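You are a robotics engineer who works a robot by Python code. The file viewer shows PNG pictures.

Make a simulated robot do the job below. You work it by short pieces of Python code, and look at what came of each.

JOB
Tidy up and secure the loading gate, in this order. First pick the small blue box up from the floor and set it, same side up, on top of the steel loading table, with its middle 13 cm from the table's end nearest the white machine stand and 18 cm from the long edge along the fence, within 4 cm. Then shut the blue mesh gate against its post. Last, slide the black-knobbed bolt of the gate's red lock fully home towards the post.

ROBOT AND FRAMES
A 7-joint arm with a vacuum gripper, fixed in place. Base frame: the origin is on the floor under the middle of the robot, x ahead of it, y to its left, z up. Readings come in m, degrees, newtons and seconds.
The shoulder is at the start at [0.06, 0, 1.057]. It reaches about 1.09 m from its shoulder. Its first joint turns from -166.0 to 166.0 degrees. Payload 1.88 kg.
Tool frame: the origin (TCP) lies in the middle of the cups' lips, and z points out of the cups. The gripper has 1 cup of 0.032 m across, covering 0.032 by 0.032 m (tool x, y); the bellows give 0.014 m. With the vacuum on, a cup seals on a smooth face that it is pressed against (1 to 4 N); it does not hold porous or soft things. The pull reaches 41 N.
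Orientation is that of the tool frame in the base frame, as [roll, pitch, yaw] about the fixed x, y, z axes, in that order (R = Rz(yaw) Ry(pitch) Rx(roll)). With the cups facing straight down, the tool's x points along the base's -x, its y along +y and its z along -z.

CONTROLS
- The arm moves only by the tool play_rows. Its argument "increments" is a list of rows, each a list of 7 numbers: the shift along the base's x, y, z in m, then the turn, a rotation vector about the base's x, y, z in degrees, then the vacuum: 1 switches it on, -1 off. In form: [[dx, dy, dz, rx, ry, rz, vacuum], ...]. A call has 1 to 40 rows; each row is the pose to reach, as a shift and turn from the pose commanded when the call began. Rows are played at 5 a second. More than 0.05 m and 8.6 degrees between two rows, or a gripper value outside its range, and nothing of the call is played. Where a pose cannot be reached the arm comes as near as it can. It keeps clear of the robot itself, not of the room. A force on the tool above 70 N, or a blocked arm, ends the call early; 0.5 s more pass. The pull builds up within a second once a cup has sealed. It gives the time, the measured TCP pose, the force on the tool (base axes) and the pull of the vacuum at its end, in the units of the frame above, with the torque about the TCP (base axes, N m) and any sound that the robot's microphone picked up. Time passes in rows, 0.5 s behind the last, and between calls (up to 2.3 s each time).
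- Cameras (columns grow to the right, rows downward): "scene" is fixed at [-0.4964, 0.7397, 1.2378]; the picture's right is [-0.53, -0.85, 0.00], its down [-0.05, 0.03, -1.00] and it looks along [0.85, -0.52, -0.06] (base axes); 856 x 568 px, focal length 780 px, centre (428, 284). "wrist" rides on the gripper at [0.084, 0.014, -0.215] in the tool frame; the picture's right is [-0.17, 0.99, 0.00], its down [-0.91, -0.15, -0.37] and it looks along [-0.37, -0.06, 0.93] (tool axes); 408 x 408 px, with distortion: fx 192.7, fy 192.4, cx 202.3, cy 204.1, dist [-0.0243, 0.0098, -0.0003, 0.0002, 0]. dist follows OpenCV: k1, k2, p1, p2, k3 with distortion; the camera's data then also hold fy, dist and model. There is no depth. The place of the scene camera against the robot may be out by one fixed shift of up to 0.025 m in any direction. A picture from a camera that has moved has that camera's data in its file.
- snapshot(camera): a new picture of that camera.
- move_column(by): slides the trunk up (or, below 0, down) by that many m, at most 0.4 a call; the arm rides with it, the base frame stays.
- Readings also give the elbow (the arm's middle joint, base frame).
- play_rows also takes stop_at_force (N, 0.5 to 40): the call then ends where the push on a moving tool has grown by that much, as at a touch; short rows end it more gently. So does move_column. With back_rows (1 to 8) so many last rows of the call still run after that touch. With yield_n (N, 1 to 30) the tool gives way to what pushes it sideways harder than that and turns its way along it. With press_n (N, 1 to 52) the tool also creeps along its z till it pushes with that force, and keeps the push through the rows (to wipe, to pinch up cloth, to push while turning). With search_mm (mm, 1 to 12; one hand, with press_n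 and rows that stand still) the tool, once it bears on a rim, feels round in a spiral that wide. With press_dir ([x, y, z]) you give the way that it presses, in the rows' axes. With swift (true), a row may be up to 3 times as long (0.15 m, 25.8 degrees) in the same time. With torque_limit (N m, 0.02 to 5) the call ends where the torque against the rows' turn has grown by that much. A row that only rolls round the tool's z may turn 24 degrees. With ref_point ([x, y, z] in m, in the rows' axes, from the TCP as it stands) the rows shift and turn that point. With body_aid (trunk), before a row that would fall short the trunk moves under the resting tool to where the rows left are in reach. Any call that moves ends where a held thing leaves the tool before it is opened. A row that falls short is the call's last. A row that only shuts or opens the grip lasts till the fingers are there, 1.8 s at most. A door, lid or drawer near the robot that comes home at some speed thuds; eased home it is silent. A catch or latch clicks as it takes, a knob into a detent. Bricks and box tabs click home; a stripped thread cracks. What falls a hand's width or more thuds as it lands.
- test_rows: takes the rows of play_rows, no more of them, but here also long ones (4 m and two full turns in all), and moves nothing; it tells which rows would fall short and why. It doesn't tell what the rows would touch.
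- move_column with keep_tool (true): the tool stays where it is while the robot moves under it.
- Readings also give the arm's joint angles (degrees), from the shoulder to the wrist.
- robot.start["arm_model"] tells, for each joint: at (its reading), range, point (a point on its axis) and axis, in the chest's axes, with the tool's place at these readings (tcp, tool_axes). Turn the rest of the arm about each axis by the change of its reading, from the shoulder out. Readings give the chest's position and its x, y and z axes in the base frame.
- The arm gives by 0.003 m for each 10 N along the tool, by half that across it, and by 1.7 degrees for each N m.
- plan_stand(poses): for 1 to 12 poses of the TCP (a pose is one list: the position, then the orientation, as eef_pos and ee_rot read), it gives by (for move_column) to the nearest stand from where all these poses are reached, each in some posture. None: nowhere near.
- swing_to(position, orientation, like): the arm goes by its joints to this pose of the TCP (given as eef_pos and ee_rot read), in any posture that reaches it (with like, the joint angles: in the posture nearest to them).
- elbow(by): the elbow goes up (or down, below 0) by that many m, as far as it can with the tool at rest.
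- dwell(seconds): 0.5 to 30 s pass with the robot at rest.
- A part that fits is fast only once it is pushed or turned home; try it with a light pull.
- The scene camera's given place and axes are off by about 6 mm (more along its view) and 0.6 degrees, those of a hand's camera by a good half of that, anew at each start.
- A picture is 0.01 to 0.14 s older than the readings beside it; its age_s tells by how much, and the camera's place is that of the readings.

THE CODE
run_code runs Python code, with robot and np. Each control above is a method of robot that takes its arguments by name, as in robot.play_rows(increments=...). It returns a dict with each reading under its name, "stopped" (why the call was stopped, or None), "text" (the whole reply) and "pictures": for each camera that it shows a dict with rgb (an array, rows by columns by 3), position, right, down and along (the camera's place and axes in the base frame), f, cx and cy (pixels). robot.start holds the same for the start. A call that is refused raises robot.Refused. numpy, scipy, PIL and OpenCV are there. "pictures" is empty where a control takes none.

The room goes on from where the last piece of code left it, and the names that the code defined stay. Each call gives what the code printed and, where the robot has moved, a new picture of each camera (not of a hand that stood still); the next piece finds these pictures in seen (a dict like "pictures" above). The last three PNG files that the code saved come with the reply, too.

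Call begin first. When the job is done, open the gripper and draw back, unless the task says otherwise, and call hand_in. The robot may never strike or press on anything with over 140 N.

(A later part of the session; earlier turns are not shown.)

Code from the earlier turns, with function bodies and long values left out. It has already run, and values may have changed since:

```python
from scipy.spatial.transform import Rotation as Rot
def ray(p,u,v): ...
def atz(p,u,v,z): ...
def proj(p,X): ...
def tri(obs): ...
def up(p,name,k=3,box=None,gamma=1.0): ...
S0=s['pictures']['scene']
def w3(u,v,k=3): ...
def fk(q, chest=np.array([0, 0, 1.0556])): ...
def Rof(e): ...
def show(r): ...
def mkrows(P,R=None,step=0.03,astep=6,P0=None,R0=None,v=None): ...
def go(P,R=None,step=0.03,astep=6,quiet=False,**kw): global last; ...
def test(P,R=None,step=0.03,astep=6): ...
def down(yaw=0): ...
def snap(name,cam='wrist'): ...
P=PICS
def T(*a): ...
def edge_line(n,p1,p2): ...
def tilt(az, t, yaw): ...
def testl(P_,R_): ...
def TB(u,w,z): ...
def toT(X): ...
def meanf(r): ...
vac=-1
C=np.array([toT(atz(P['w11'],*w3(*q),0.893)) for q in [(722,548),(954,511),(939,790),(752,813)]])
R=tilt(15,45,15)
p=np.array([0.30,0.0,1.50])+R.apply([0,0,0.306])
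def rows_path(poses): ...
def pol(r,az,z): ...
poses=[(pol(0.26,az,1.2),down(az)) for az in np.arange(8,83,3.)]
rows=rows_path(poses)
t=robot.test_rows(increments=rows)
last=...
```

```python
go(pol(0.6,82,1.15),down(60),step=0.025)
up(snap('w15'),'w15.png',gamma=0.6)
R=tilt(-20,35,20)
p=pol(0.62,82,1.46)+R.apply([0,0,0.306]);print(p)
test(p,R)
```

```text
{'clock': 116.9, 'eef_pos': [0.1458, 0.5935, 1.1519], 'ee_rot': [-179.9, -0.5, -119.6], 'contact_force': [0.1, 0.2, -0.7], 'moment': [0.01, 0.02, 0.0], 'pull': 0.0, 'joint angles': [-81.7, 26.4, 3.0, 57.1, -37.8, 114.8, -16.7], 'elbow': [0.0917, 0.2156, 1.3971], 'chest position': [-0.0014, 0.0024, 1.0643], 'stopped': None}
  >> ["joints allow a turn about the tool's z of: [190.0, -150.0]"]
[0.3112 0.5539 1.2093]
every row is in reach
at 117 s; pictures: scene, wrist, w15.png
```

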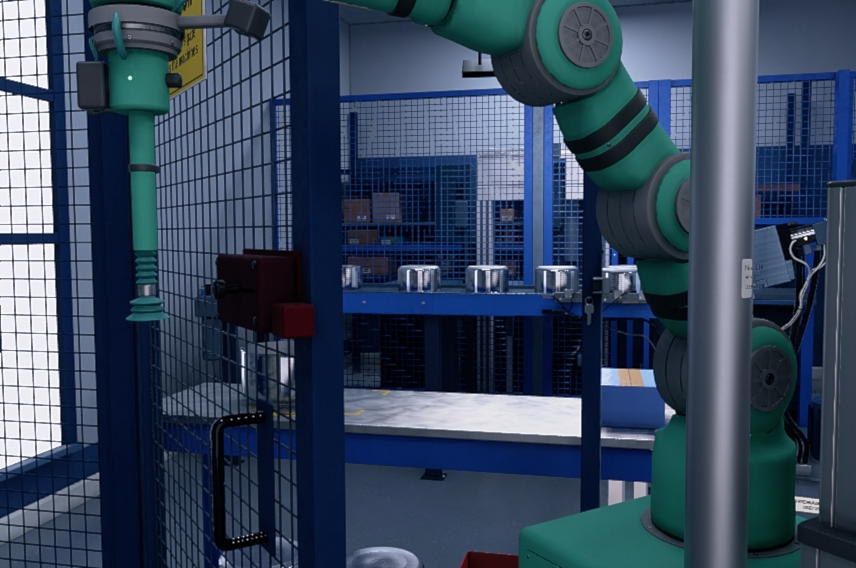

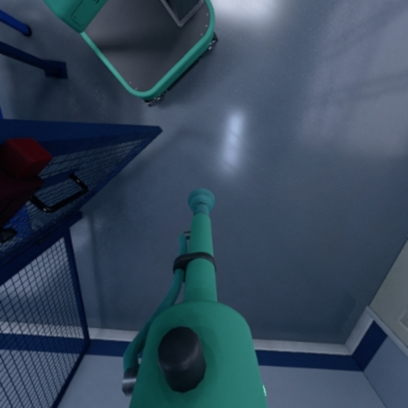

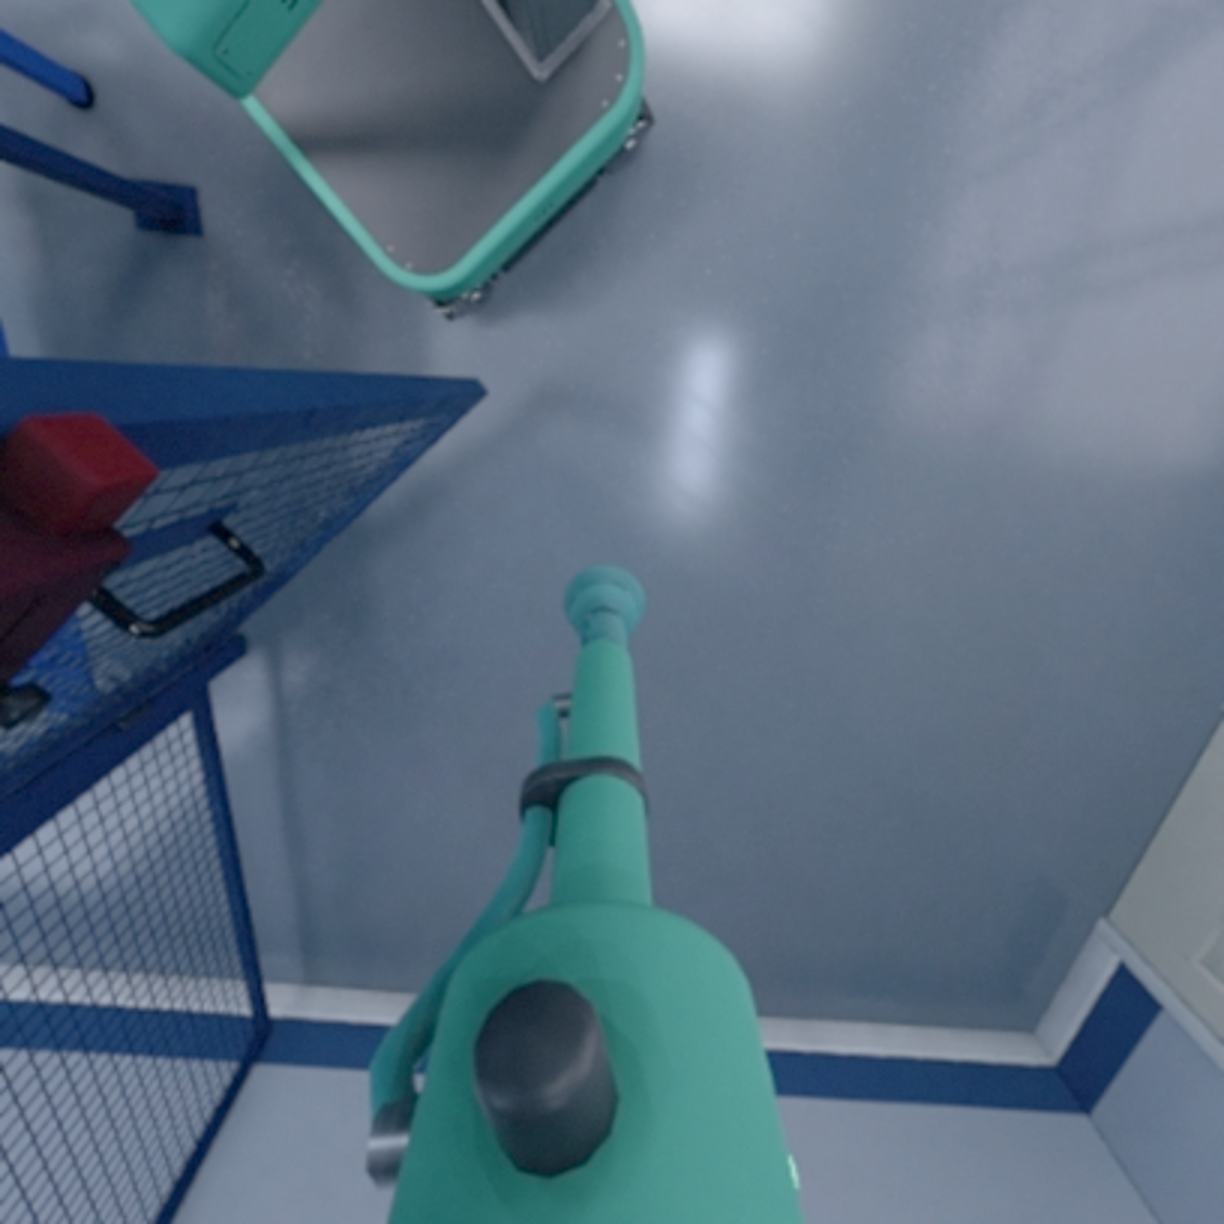

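```python
R=tilt(-20,35,0)
p=pol(0.64,82,1.46)+R.apply([0,0,0.306]);print(p)
test(p,R)
go(p,R,step=0.02,astep=5)
up(snap('w16'),'w16.png',gamma=0.55)
```

```text
[0.314  0.5737 1.2093]
every row is in reach
{'clock': 120.2, 'eef_pos': [0.3119, 0.5732, 1.2083], 'ee_rot': [-166.7, 33.0, -176.0], 'contact_force': [0.3, 0.5, 0.0], 'moment': [0.04, -0.01, 0.0], 'pull': 0.1, 'joint angles': [-82.2, 36.1, -0.7, 46.2, -82.6, 130.1, 28.1], 'elbow': [0.0947, 0.2616, 1.3644], 'chest position': [-0.0014, 0.0024, 1.0643], 'stopped': None}
  >> ["joints allow a turn about the tool's z of: [170.0, -200.0]"]
at 120 s; pictures: scene, wrist, w16.png
```

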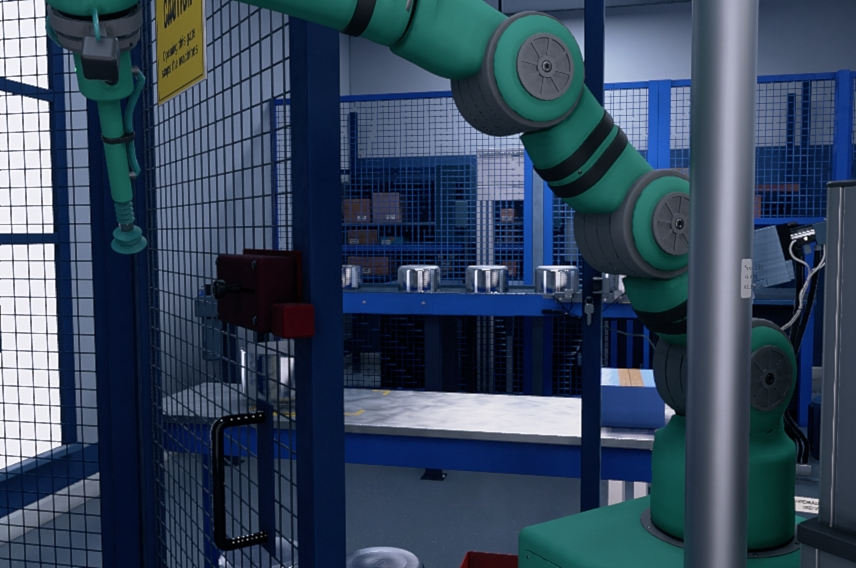

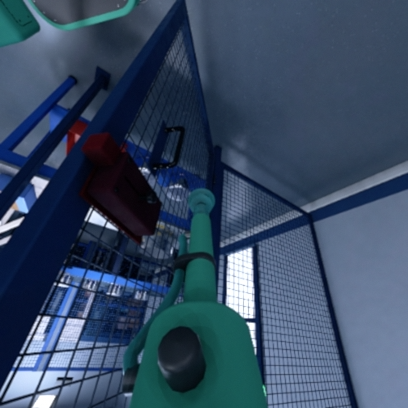

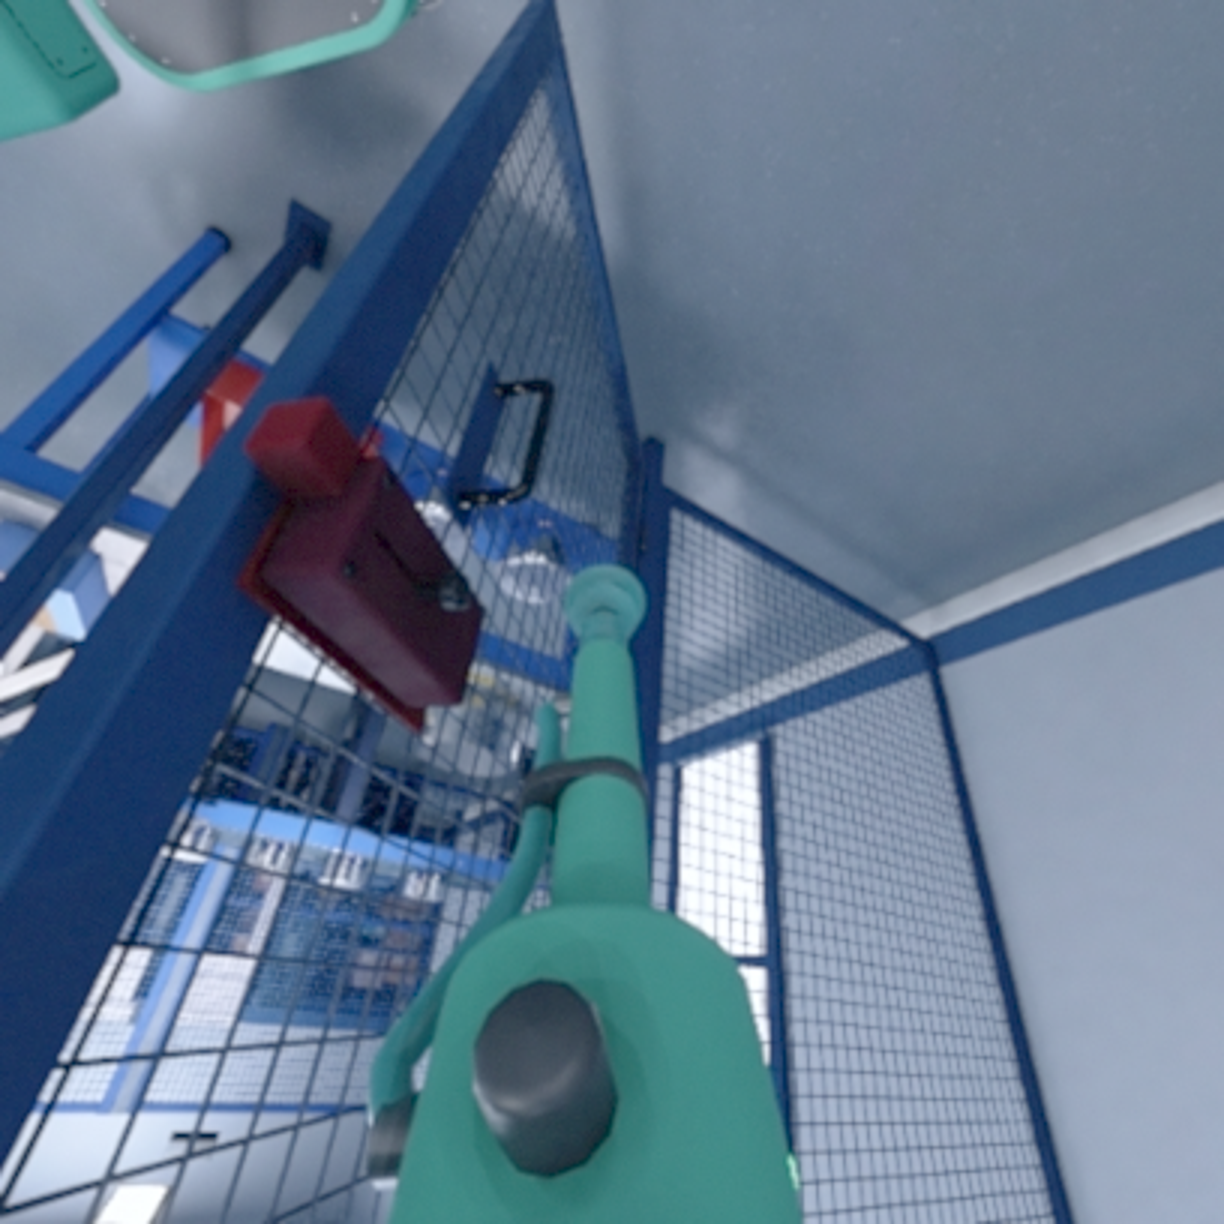

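```python
from scipy.optimize import least_squares
obs=[([0.343,0.1876,1.299],(441.8,168)),([0.3314,-0.0309,1.3015],(578,171)),([0.3223,0.0015,1.2498],(565,208)),([0.1055,0.2562,1.1997],(515,250)),([0.1458,0.5935,1.1519],(146,319)),([0.3119,0.5732,1.2083],(129,245)),([0.6359,-0.4951,0.9152],(642,377.5))]
def camx(x,base=S0):
    Rr=Rot.from_rotvec(x[3:6]);c=dict(base)
    c['position']=base['position']+x[:3]
    for k in ['right','down','along']:c[k]=Rr.apply(base[k])
    return c
def res(x):
    c=camx(x);return np.r_[np.concatenate([proj(c,X)[0]-np.array(q) for X,q in obs]),x[:3]/0.02,x[3:]/0.01]
print(res(np.zeros(6))[:-6].reshape(-1,2))
sx=least_squares(res,np.zeros(6)).x;print(sx,res(sx)[:-6].reshape(-1,2))
P['sc']=camx(sx)
def z6(u,v): return ('sc',190+(u+.5)/6-.5,230+(v+.5)/6-.5)
print('knob',T(z6(175,355),('w16',455,592),('w15',22,706)))
print('plate far top',T(z6(322,115),('w16',420,730),('w12',1074,966),('w0',968,696),('w14',90,1020)))
print('plate near top',T(z6(668,128),('w16',238,583)))
print('bolt outer-bottom',T(z6(555,648),('w16',322,398),('w15',160,472)))
print('bolt inner-top',T(z6(746,450),('w16',246,447),('w15',24,418)))
print('box near bottom',T(z6(410,618),('w16',382,456),('w15',132,545)))
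print('box far top',T(z6(172,152),('w16',462,702)))
print('gate bottom outer',T(('w14',555,515),('w15',487,392)))
print('slot ends',T(z6(385,367),('w16',378,535)))
print('handle',T(('sc',218,422),('w16',525,495),('w15',145,632)))
```

```text
[[ 8.5732 17.784 ]
 [ 6.0995 17.5554]
 [ 5.7476 17.0427]
 [ 9.7105 22.5589]
 [16.9879 21.7731]
 [14.1282 18.4689]
 [ 4.1285 11.0045]]
[ 0.0035 -0.0127 -0.0191  0.0073 -0.0017 -0.0017] [[-0.0109  0.0962]
 [-0.4609  0.4504]
 [-0.7963  0.1327]
 [ 0.6975  0.8345]
 [ 0.205  -0.4421]
 [-0.4535 -0.4225]
 [ 0.882  -0.6612]]
knob (array([0.3648, 0.4707, 1.1565]), [0.0015, 0.0019, 0.0013])
plate far top (array([0.4795, 0.4008, 1.1949]), [0.004, 0.0031, 0.0029, 0.0026, 0.0026])
plate near top (array([0.2998, 0.3997, 1.1973]), [0.0024, 0.0024])
bolt outer-bottom (array([0.2657, 0.4339, 1.1109]), [0.0007, 0.0004, 0.001])
bolt inner-top (array([0.2676, 0.4003, 1.141 ]), [0.0031, 0.0032, 0.0002])
box near bottom (array([0.302 , 0.4464, 1.1131]), [0.001, 0.0005, 0.0014])
box far top (array([0.4408, 0.4492, 1.191 ]), [0.0034, 0.0034])
gate bottom outer (array([0.2814, 0.3897, 0.1665]), [0.0003, 0.0003])
slot ends (array([0.3178, 0.4478, 1.1554]), [0.0025, 0.0025])
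handle (array([0.4608, 0.4468, 0.9832]), [0.0015, 0.0031, 0.0022])
at 120 s; pictures: none, as the robot has not moved
```

```python
def Rdir(d,cam):
    z=np.array(d,float);z/=np.linalg.norm(z);x=np.array(cam,float);x-=z*(x@z);x/=np.linalg.norm(x)
    return Rot.from_matrix(np.stack([x,np.cross(z,x),z],1))
H=np.array([1.179,0.409,0.0]);Z=np.array([0,0,1.])
def gframe(th):
    a=np.radians(th);return np.array([np.cos(a),np.sin(a),0]),np.array([-np.sin(a),np.cos(a),0])
def gpt(X0,th):
    return H+Rot.from_euler('z',th,degrees=True).apply(np.array(X0)-H)
def gpose(th,off=0.0,X0=(0.300,0.396+0.011,1.28)):
    t,n=gframe(th);a=np.interp(th,[0,5,25,50],[0.35,0.35,0.0,0.0])
    return gpt(X0,th)+off*n,Rdir(a*t-0.72*n-0.6*Z,-t)
p,R=gpose(0,0.035);print(p,p-R.apply([0,0,0.306]))
test(p,R,step=0.015,astep=4)
go(p,R,step=0.015,astep=4)
up(snap('w17'),'w17.png',gamma=0.55)
t=robot.test_rows(increments=rows_path([gpose(th) for th in np.arange(0,47,1.5)]));print(t['text'])
```

```text
[0.3   0.442 1.28 ] [0.1929 0.6622 1.4635]
would fall short: row 4, 5, 6, 7, 8, 9, 10, 11 (row 4: joint 6 at its end (1 is at the shoulder); short by 0.01 m and 3.0 degrees; no clear posture reaches the last pose from here; it does with the tool turned by [20.0, -8.0, 21.0] degrees about the base axes; with body_aid the robot looks for a place from which the rows are in reach)
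{'clock': 122.1, 'eef_pos': [0.3105, 0.5339, 1.2283], 'ee_rot': [-154.2, 27.9, -170.9], 'contact_force': [-0.7, 0.2, 0.7], 'moment': [-0.01, 0.02, -0.02], 'pull': 0.1, 'joint angles': [-81.0, 45.5, -9.7, 40.1, -110.7, 163.0, -8.8], 'elbow': [0.1026, 0.286, 1.3423], 'chest position': [-0.0013, 0.0026, 1.0643], 'stopped': None}
  >> ['out of reach, approached as far as the arm can: row 4 (row 4: joint 6 at its end (1 is at the shoulder); short by 0.01 m and 3.0 degrees)', "joints allow a turn about the tool's z of: [180.0, -160.0]"]
would fall short: row 1, 2, 3, 4, 5, 6, 7, 8, 9 (row 1: joint 6 at its end (1 is at the shoulder); short by 0.134 m and 29.0 degrees; another posture of the arm reaches the last pose; with body_aid the robot looks for a place from which the rows are in reach)
at 122 s; pictures: scene, wrist, w17.png
```

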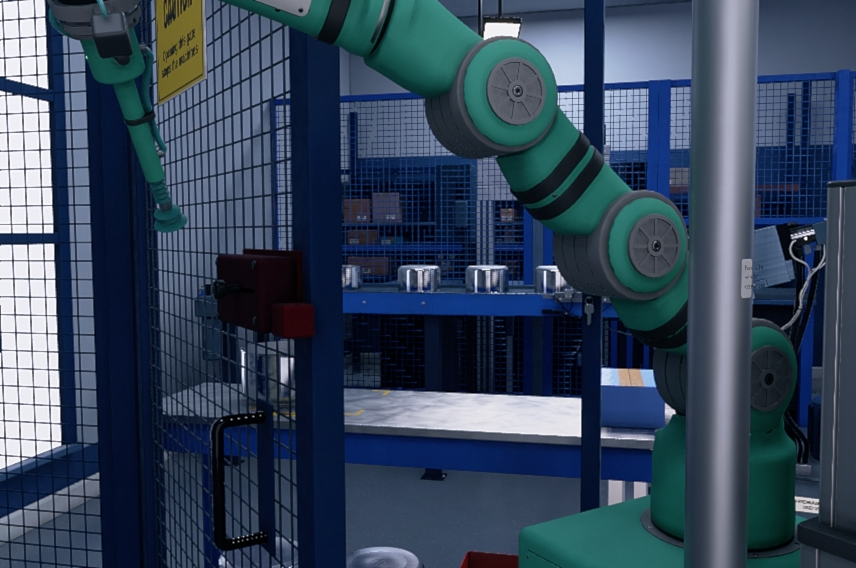

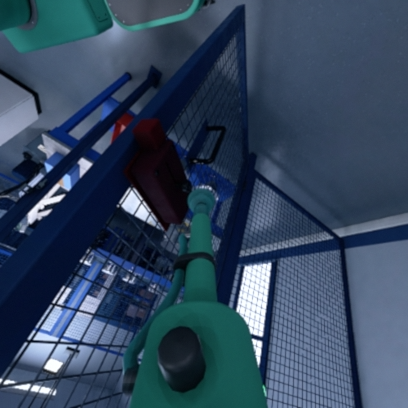

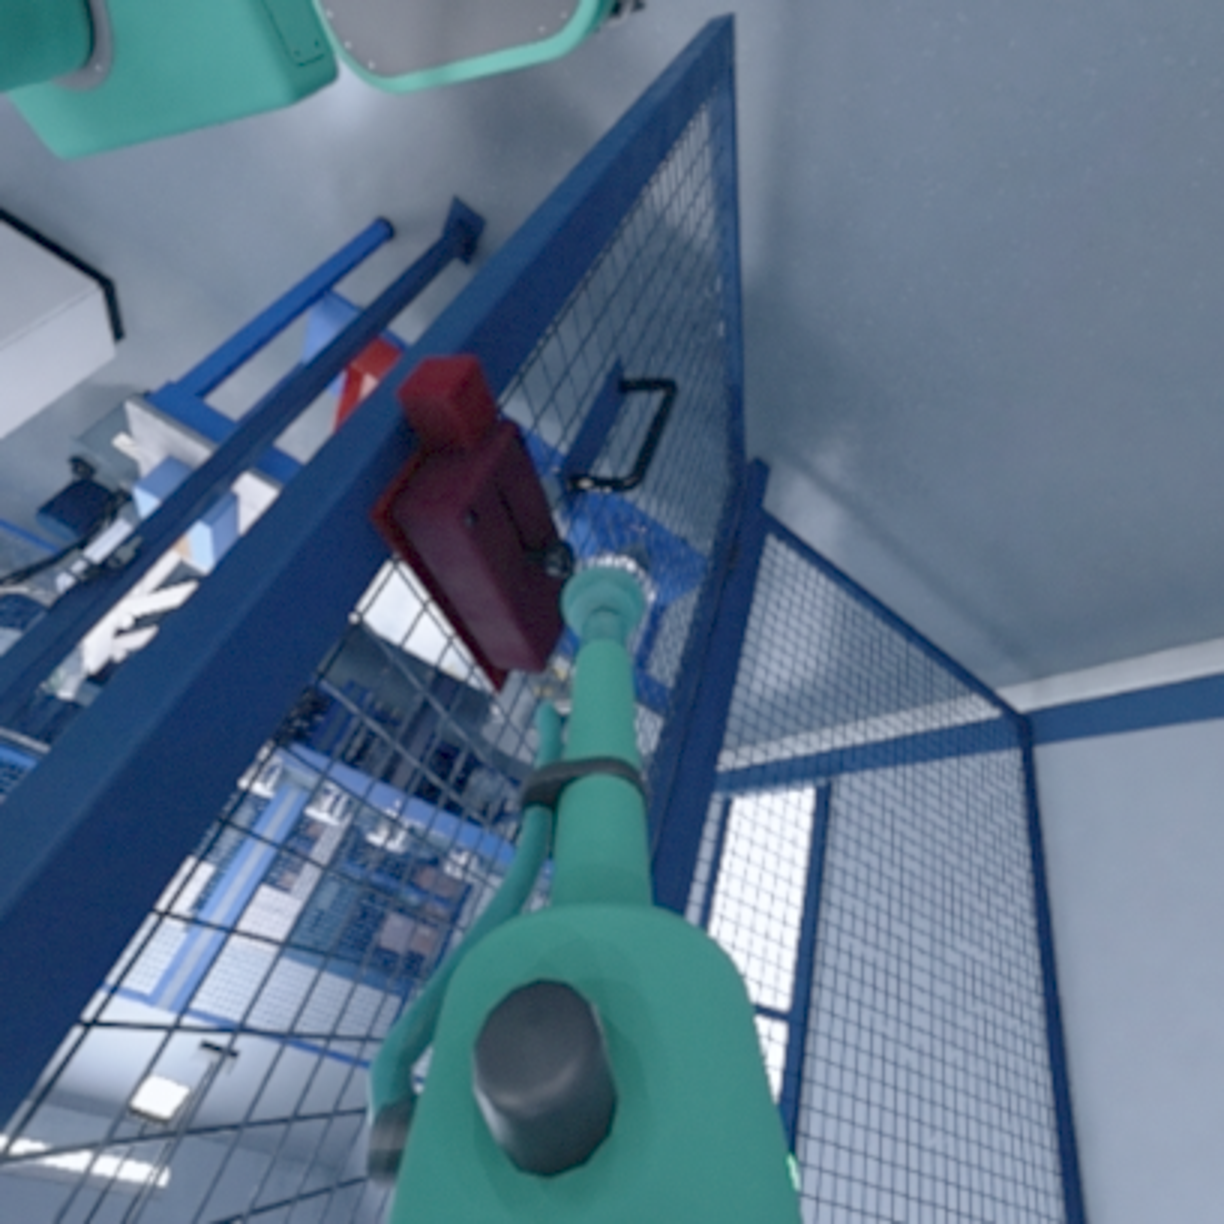

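```python
def safe(P_,R_=None,step=0.03,astep=6,**kw):
    t=robot.test_rows(increments=mkrows(P_,R_,step,astep))
    if 'every row' not in t['text']: raise RuntimeError(t['text'])
    return go(P_,R_,step,astep,**kw)
safe([0.30,0.575,1.2],tilt(-20,33,0),step=0.015,astep=4)
safe([0.29,0.575,0.98],tilt(-20,33,0),step=0.02,astep=4)
def gpose(th,off=0.0,z=0.98,b=0.66,c=0.66):
    t,n=gframe(th);a=np.interp(th,[0,5,25,50],[0.38,0.38,0.0,0.0])
    return gpt((0.300,0.396+0.011,z),th)+off*n,Rdir(a*t-b*n-c*Z,-t)
for z in [0.95,1.0]:
  for b,c in [(0.72,0.6),(0.6,0.72)]:
    ps=[gpose(0,o,z,b,c) for o in (0.12,0.08,0.04)]+[gpose(th,0,z,b,c) for th in np.arange(0,47,1.5)]
    print(z,b,c,robot.test_rows(increments=rows_path(ps))['text'])
```

```text
{'clock': 123.4, 'eef_pos': [0.2982, 0.5757, 1.2002], 'ee_rot': [-167.7, 31.0, -176.5], 'contact_force': [-0.3, 0.3, -0.3], 'moment': [-0.01, 0.01, 0.02], 'pull': 0.1, 'joint angles': [-82.6, 35.9, -1.4, 47.1, -80.5, 130.3, 28.8], 'elbow': [0.0937, 0.2567, 1.3631], 'chest position': [-0.001, 0.0022, 1.0608], 'stopped': None}
  >> ["joints allow a turn about the tool's z of: [160.0, -200.0]"]
{'clock': 126.4, 'eef_pos': [0.2894, 0.5728, 0.9788], 'ee_rot': [-167.1, 30.5, -176.3], 'contact_force': [0.1, -1.2, 0.9], 'moment': [0.01, 0.04, 0.05], 'pull': 0.1, 'joint angles': [-83.3, 27.9, 18.9, 65.1, -60.8, 94.2, 64.4], 'elbow': [0.0874, 0.2629, 1.3421], 'chest position': [-0.001, 0.0022, 1.0608], 'stopped': None}
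  >> ["joints allow a turn about the tool's z of: [110.0, -230.0]"]
0.95 0.72 0.6 every row is in reach
0.95 0.6 0.72 every row is in reach
1.0 0.72 0.6 would fall short: row 1 (row 1: joint 6 at its end (1 is at the shoulder); short by 0.005 m and 4.0 degrees; another posture of the arm reaches the last pose; with body_aid the robot looks for a place from which the rows are in reach)
1.0 0.6 0.72 every row is in reach
at 126 s; pictures: scene, wrist
```

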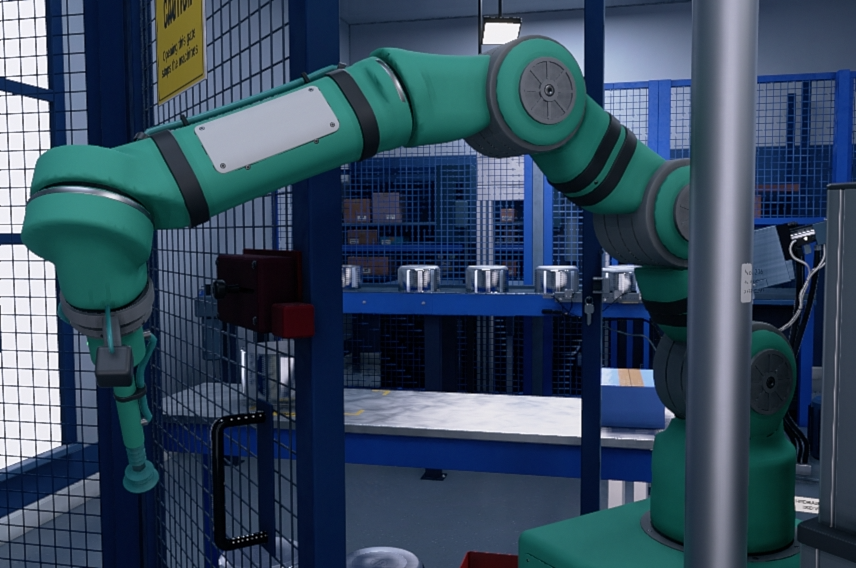

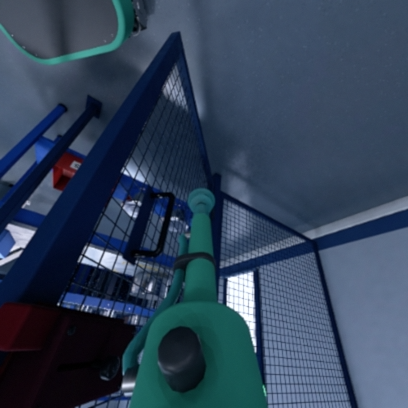

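```python
GP=lambda th,off=0:gpose(th,off,0.96,0.68,0.64)
p,R=GP(0,0.03)
safe(p,R,step=0.015,astep=4)
up(snap('w18'),'w18.png',gamma=0.55)
print(robot.test_rows(increments=rows_path([GP(th) for th in np.arange(0,47,1.5)]))['text'])
```

```text
{'clock': 128.8, 'eef_pos': [0.3012, 0.4392, 0.9617], 'ee_rot': [-131.3, 15.0, -163.8], 'contact_force': [0.0, 0.6, 0.4], 'moment': [-0.01, -0.03, -0.02], 'pull': 0.0, 'joint angles': [-78.9, 38.1, 13.2, 68.0, -75.5, 126.7, 29.6], 'elbow': [0.12, 0.2953, 1.3097], 'chest position': [-0.001, 0.0023, 1.0608], 'stopped': None}
  >> ["joints allow a turn about the tool's z of: [180.0, -200.0]"]
every row is in reach
at 129 s; pictures: scene, wrist, w18.png
```

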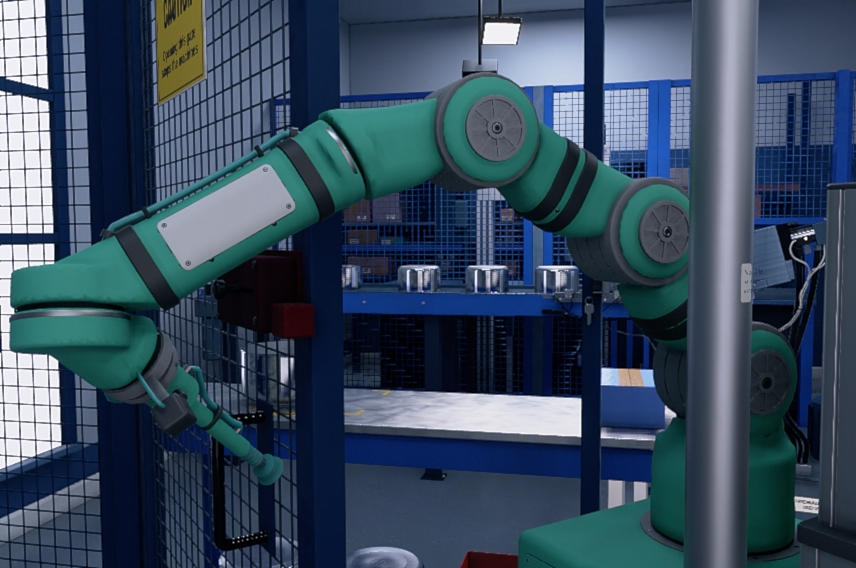

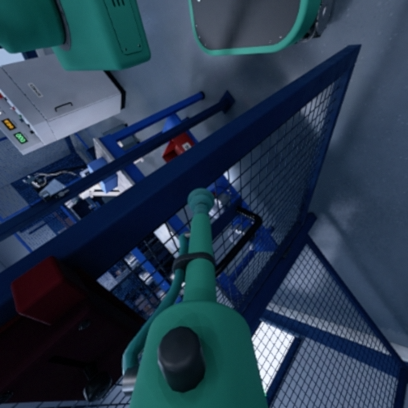

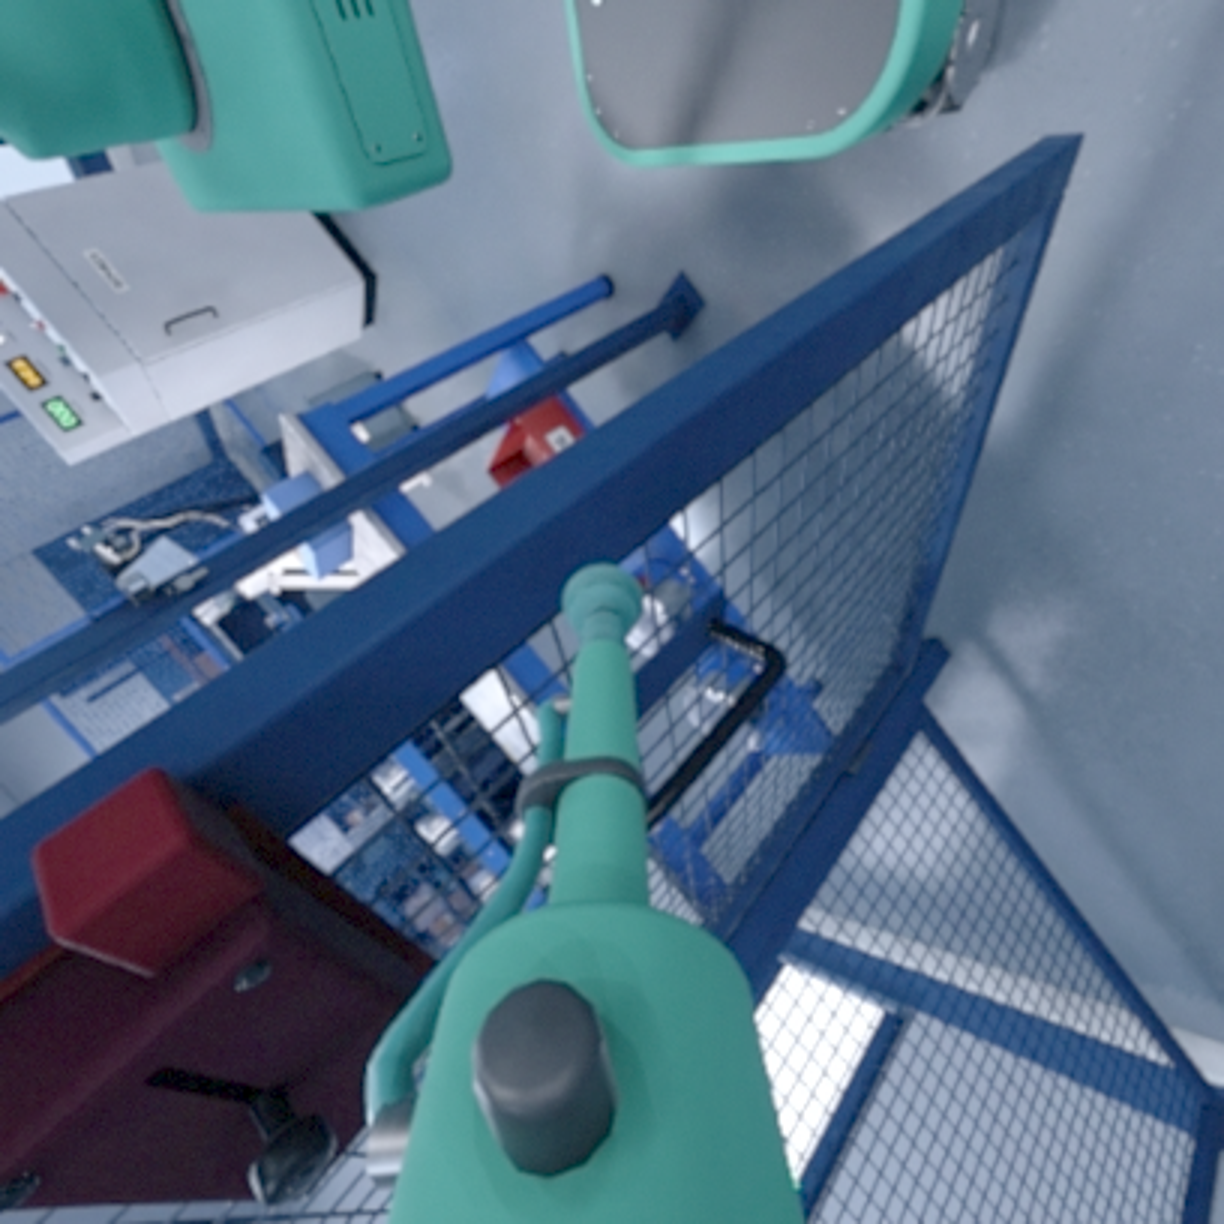

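```python
def aty(p,u,v,y):
    o,d=ray(p,u,v); return o+d*(y-o[1])/d[1]
print('hinge',T(('w18',857,757),('w17',735,553),('w15',128,720),('w16',641,545)))
print('stile',[aty(P['w18'],*w3(*q),0.396) for q in [(530,535),(190,782),(500,660),(690,505)]])
print('knob',T(z6(175,355),('w16',455,592),('w15',22,706),('w18',295,1160),('w17',555,560)))
print('slot end',T(z6(385,367),('w16',378,535),('w18',152,1077),('w17',500,487)))
print('stem base',T(z6(275,350),('w18',268,1100),('w17',528,553)))
print('bottom outer',T(('w14',555,515),('w15',487,392),('w18',1083,134),('w17',733,15)))
p,R=GP(0,-0.02)
safe(p,R,step=0.003,stop_at_force=3)
last=robot.dwell(seconds=1.0);show(last)
```

```text
hinge (array([1.2036, 0.4016, 0.3928]), [0.0067, 0.0182, 0.0092, 0.0148])
stile [array([0.2818, 0.396 , 0.9573]), array([0.2827, 0.396 , 1.1035]), array([0.33  , 0.396 , 0.9921]), array([0.3307, 0.396 , 0.8503])]
knob (array([0.3698, 0.4679, 1.1534]), [0.0034, 0.0016, 0.0023, 0.0026, 0.0025])
slot end (array([0.3176, 0.4469, 1.1534]), [0.0036, 0.0027, 0.0024, 0.0022])
stem base (array([0.3686, 0.4477, 1.1532]), [0.004, 0.0029, 0.0016])
bottom outer (array([0.28  , 0.3913, 0.1554]), [0.0035, 0.0039, 0.0049, 0.0018])
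{'clock': 132.9, 'eef_pos': [0.301, 0.387, 0.96], 'ee_rot': [-131.1, 15.2, -163.2], 'contact_force': [0.2, -0.5, 0.0], 'moment': [0.0, 0.01, 0.0], 'pull': 0.1, 'joint angles': [-78.2, 28.7, 18.5, 77.8, -71.3, 118.9, 36.5], 'elbow': [0.1149, 0.2631, 1.3402], 'chest position': [-0.001, 0.0021, 1.0608], 'stopped': None}
  >> ["joints allow a turn about the tool's z of: [140.0, -210.0]"]
{'clock': 133.9, 'eef_pos': [0.3011, 0.3871, 0.96], 'ee_rot': [-130.9, 15.2, -163.2], 'contact_force': [0.5, 0.5, 0.2], 'moment': [0.01, -0.02, -0.01], 'pull': 0.1, 'joint angles': [-78.2, 28.7, 18.5, 77.8, -71.3, 118.9, 36.5], 'elbow': [0.1122, 0.2635, 1.3418], 'chest position': [-0.0009, 0.0022, 1.0608], 'stopped': None}
  >> ['mean force: [0.15, 0.1, -0.41]']
at 134 s; pictures: scene, wrist
```

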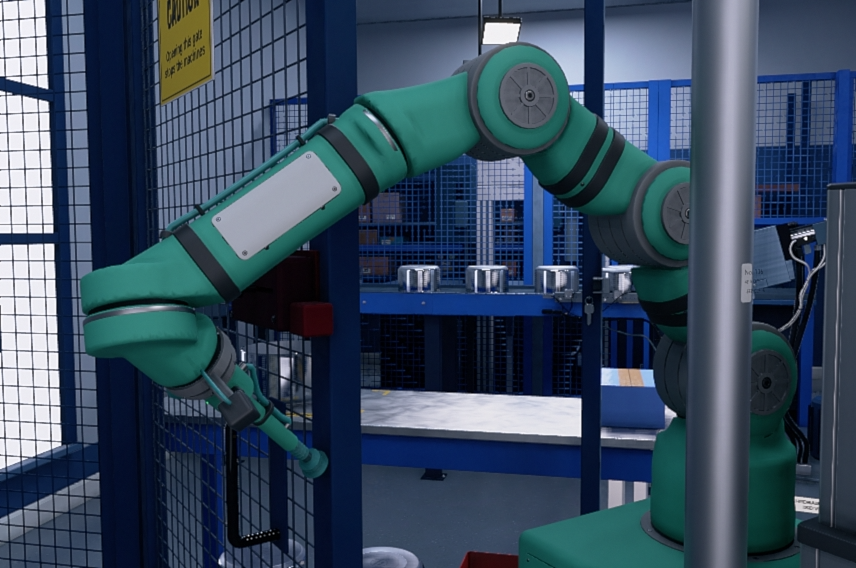

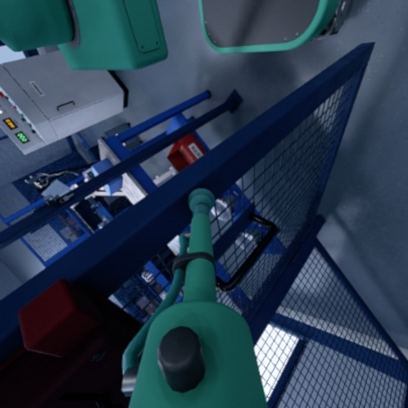

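```python
H=np.array([1.19,0.405,0.0])
def GP(th,off=0):
    t,n=gframe(th);a=np.interp(th,[0,5,25,50],[0.38,0.38,0.0,0.0])
    return gpt((0.305,0.407,0.96),th)+off*n,Rdir(a*t-0.68*n-0.64*Z,-t)
def push(t0,t1,d=0.3,f=10):
    global last
    ths=np.arange(t0+d,t1+1e-6,d)
    rows=rows_path([GP(th) for th in ths]);t=robot.test_rows(increments=rows)
    if 'every row' not in t['text']: raise RuntimeError(t['text'])
    last=robot.play_rows(increments=rows,stop_at_force=f);show(last)
push(1.3,13.3)
up(snap('w19'),'w19.png',gamma=0.55)
```

```text
{'clock': 142.3, 'eef_pos': [0.3271, 0.2036, 0.9594], 'ee_rot': [-132.4, 9.0, -156.9], 'contact_force': [0.4, -0.2, -0.5], 'moment': [-0.04, 0.01, 0.03], 'pull': 0.1, 'joint angles': [-69.4, 0.4, 28.5, 107.6, -65.7, 96.4, 39.6], 'elbow': [0.1073, 0.1208, 1.4151], 'chest position': [-0.0009, 0.0017, 1.0608], 'stopped': None}
  >> ["joints allow a turn about the tool's z of: [140.0, -210.0]"]
at 142 s; pictures: scene, wrist, w19.png
```

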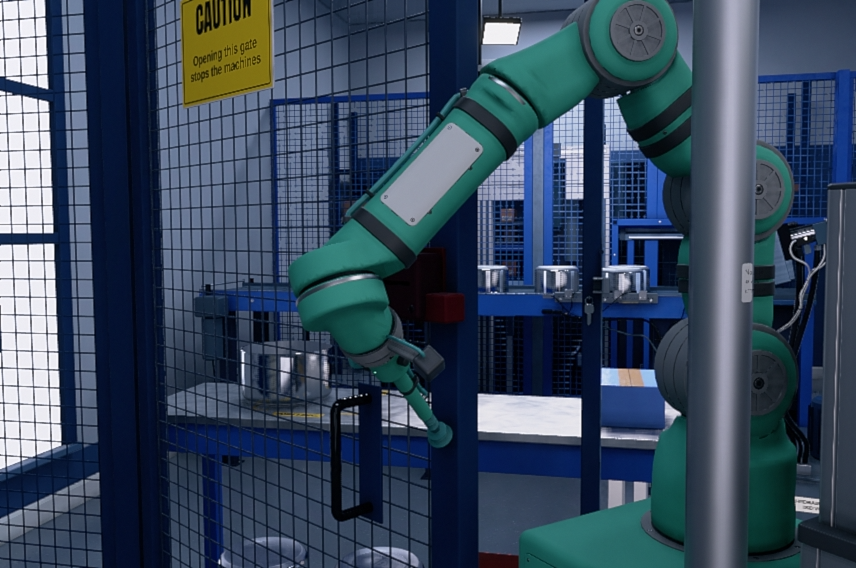

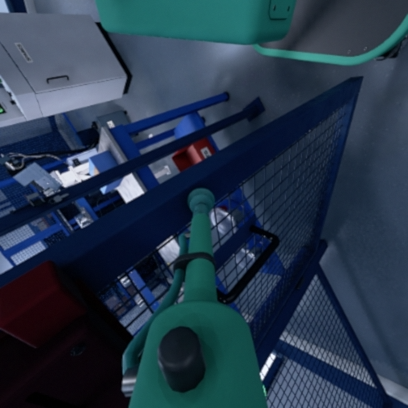

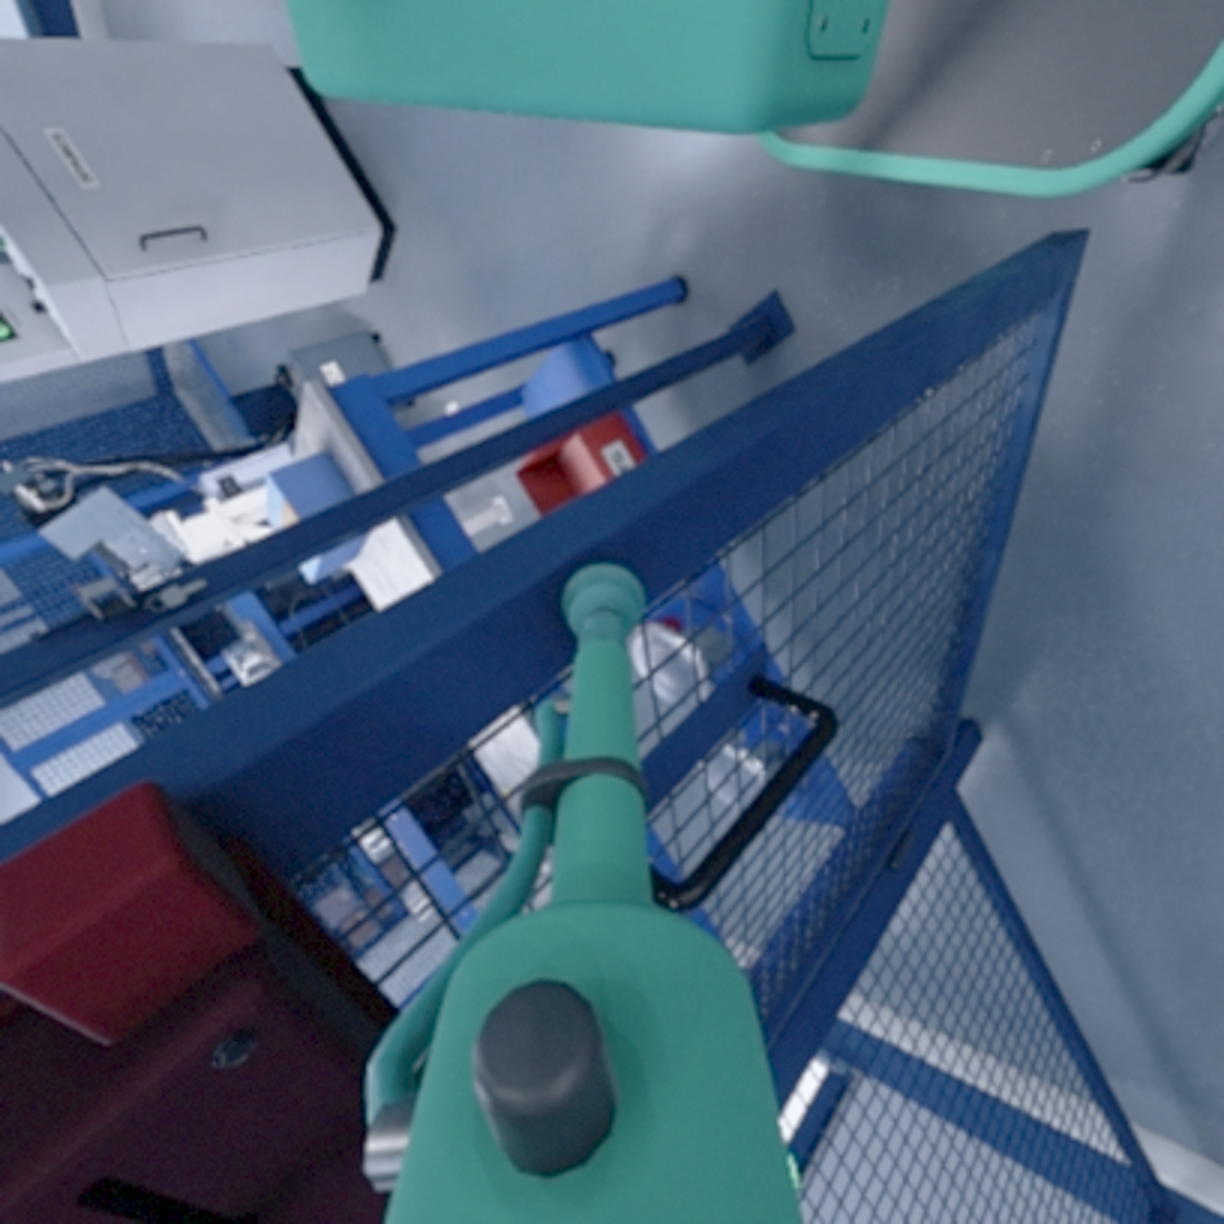

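```python
push(13.3,25.3)
up(snap('w20'),'w20.png',gamma=0.55,k=2)
```

```text
{'clock': 151.4, 'eef_pos': [0.3888, 0.0279, 0.9601], 'ee_rot': [-133.2, 0.0, -154.7], 'contact_force': [-0.7, 0.0, -0.1], 'moment': [-0.02, 0.04, 0.01], 'pull': 0.1, 'joint angles': [-44.4, -13.4, 29.4, 123.1, -70.9, 81.4, 25.2], 'elbow': [0.0928, 0.0344, 1.4327], 'chest position': [-0.0004, 0.0007, 1.0605], 'stopped': None}
  >> ["joints allow a turn about the tool's z of: [160.0, -200.0]"]
at 151 s; pictures: scene, wrist, w20.png
```

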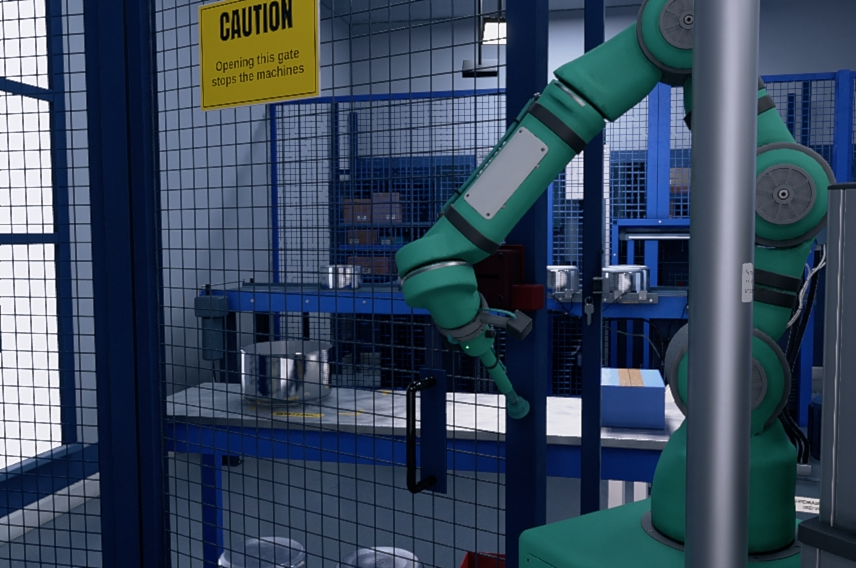

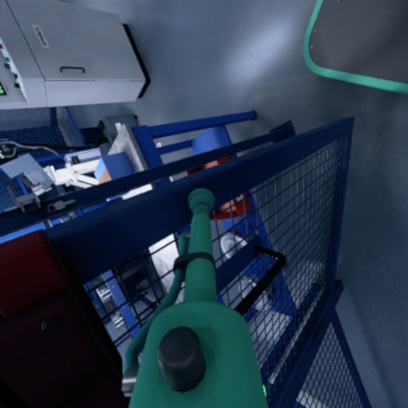

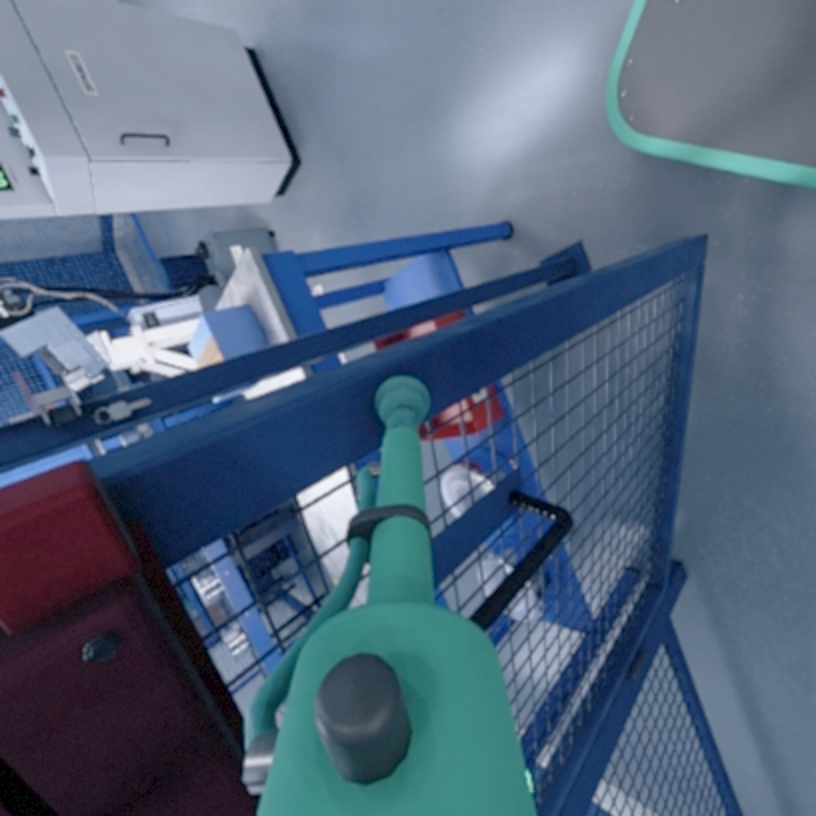

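```python
push(25.3,37.3)
up(snap('w21'),'w21.png',gamma=0.55,k=3)
```

```text
{'clock': 159.9, 'eef_pos': [0.4845, -0.1298, 0.9602], 'ee_rot': [-133.3, -0.1, -142.9], 'contact_force': [0.1, 0.9, 0.7], 'moment': [0.0, 0.0, 0.02], 'pull': 0.1, 'joint angles': [-9.3, -19.6, 32.0, 126.7, -86.3, 49.2, 17.5], 'elbow': [0.0746, 0.0, 1.4338], 'chest position': [-0.0003, 0.0004, 1.0605], 'stopped': None}
  >> ["joints allow a turn about the tool's z of: [100.0, -190.0]"]
at 160 s; pictures: scene, wrist, w21.png
```

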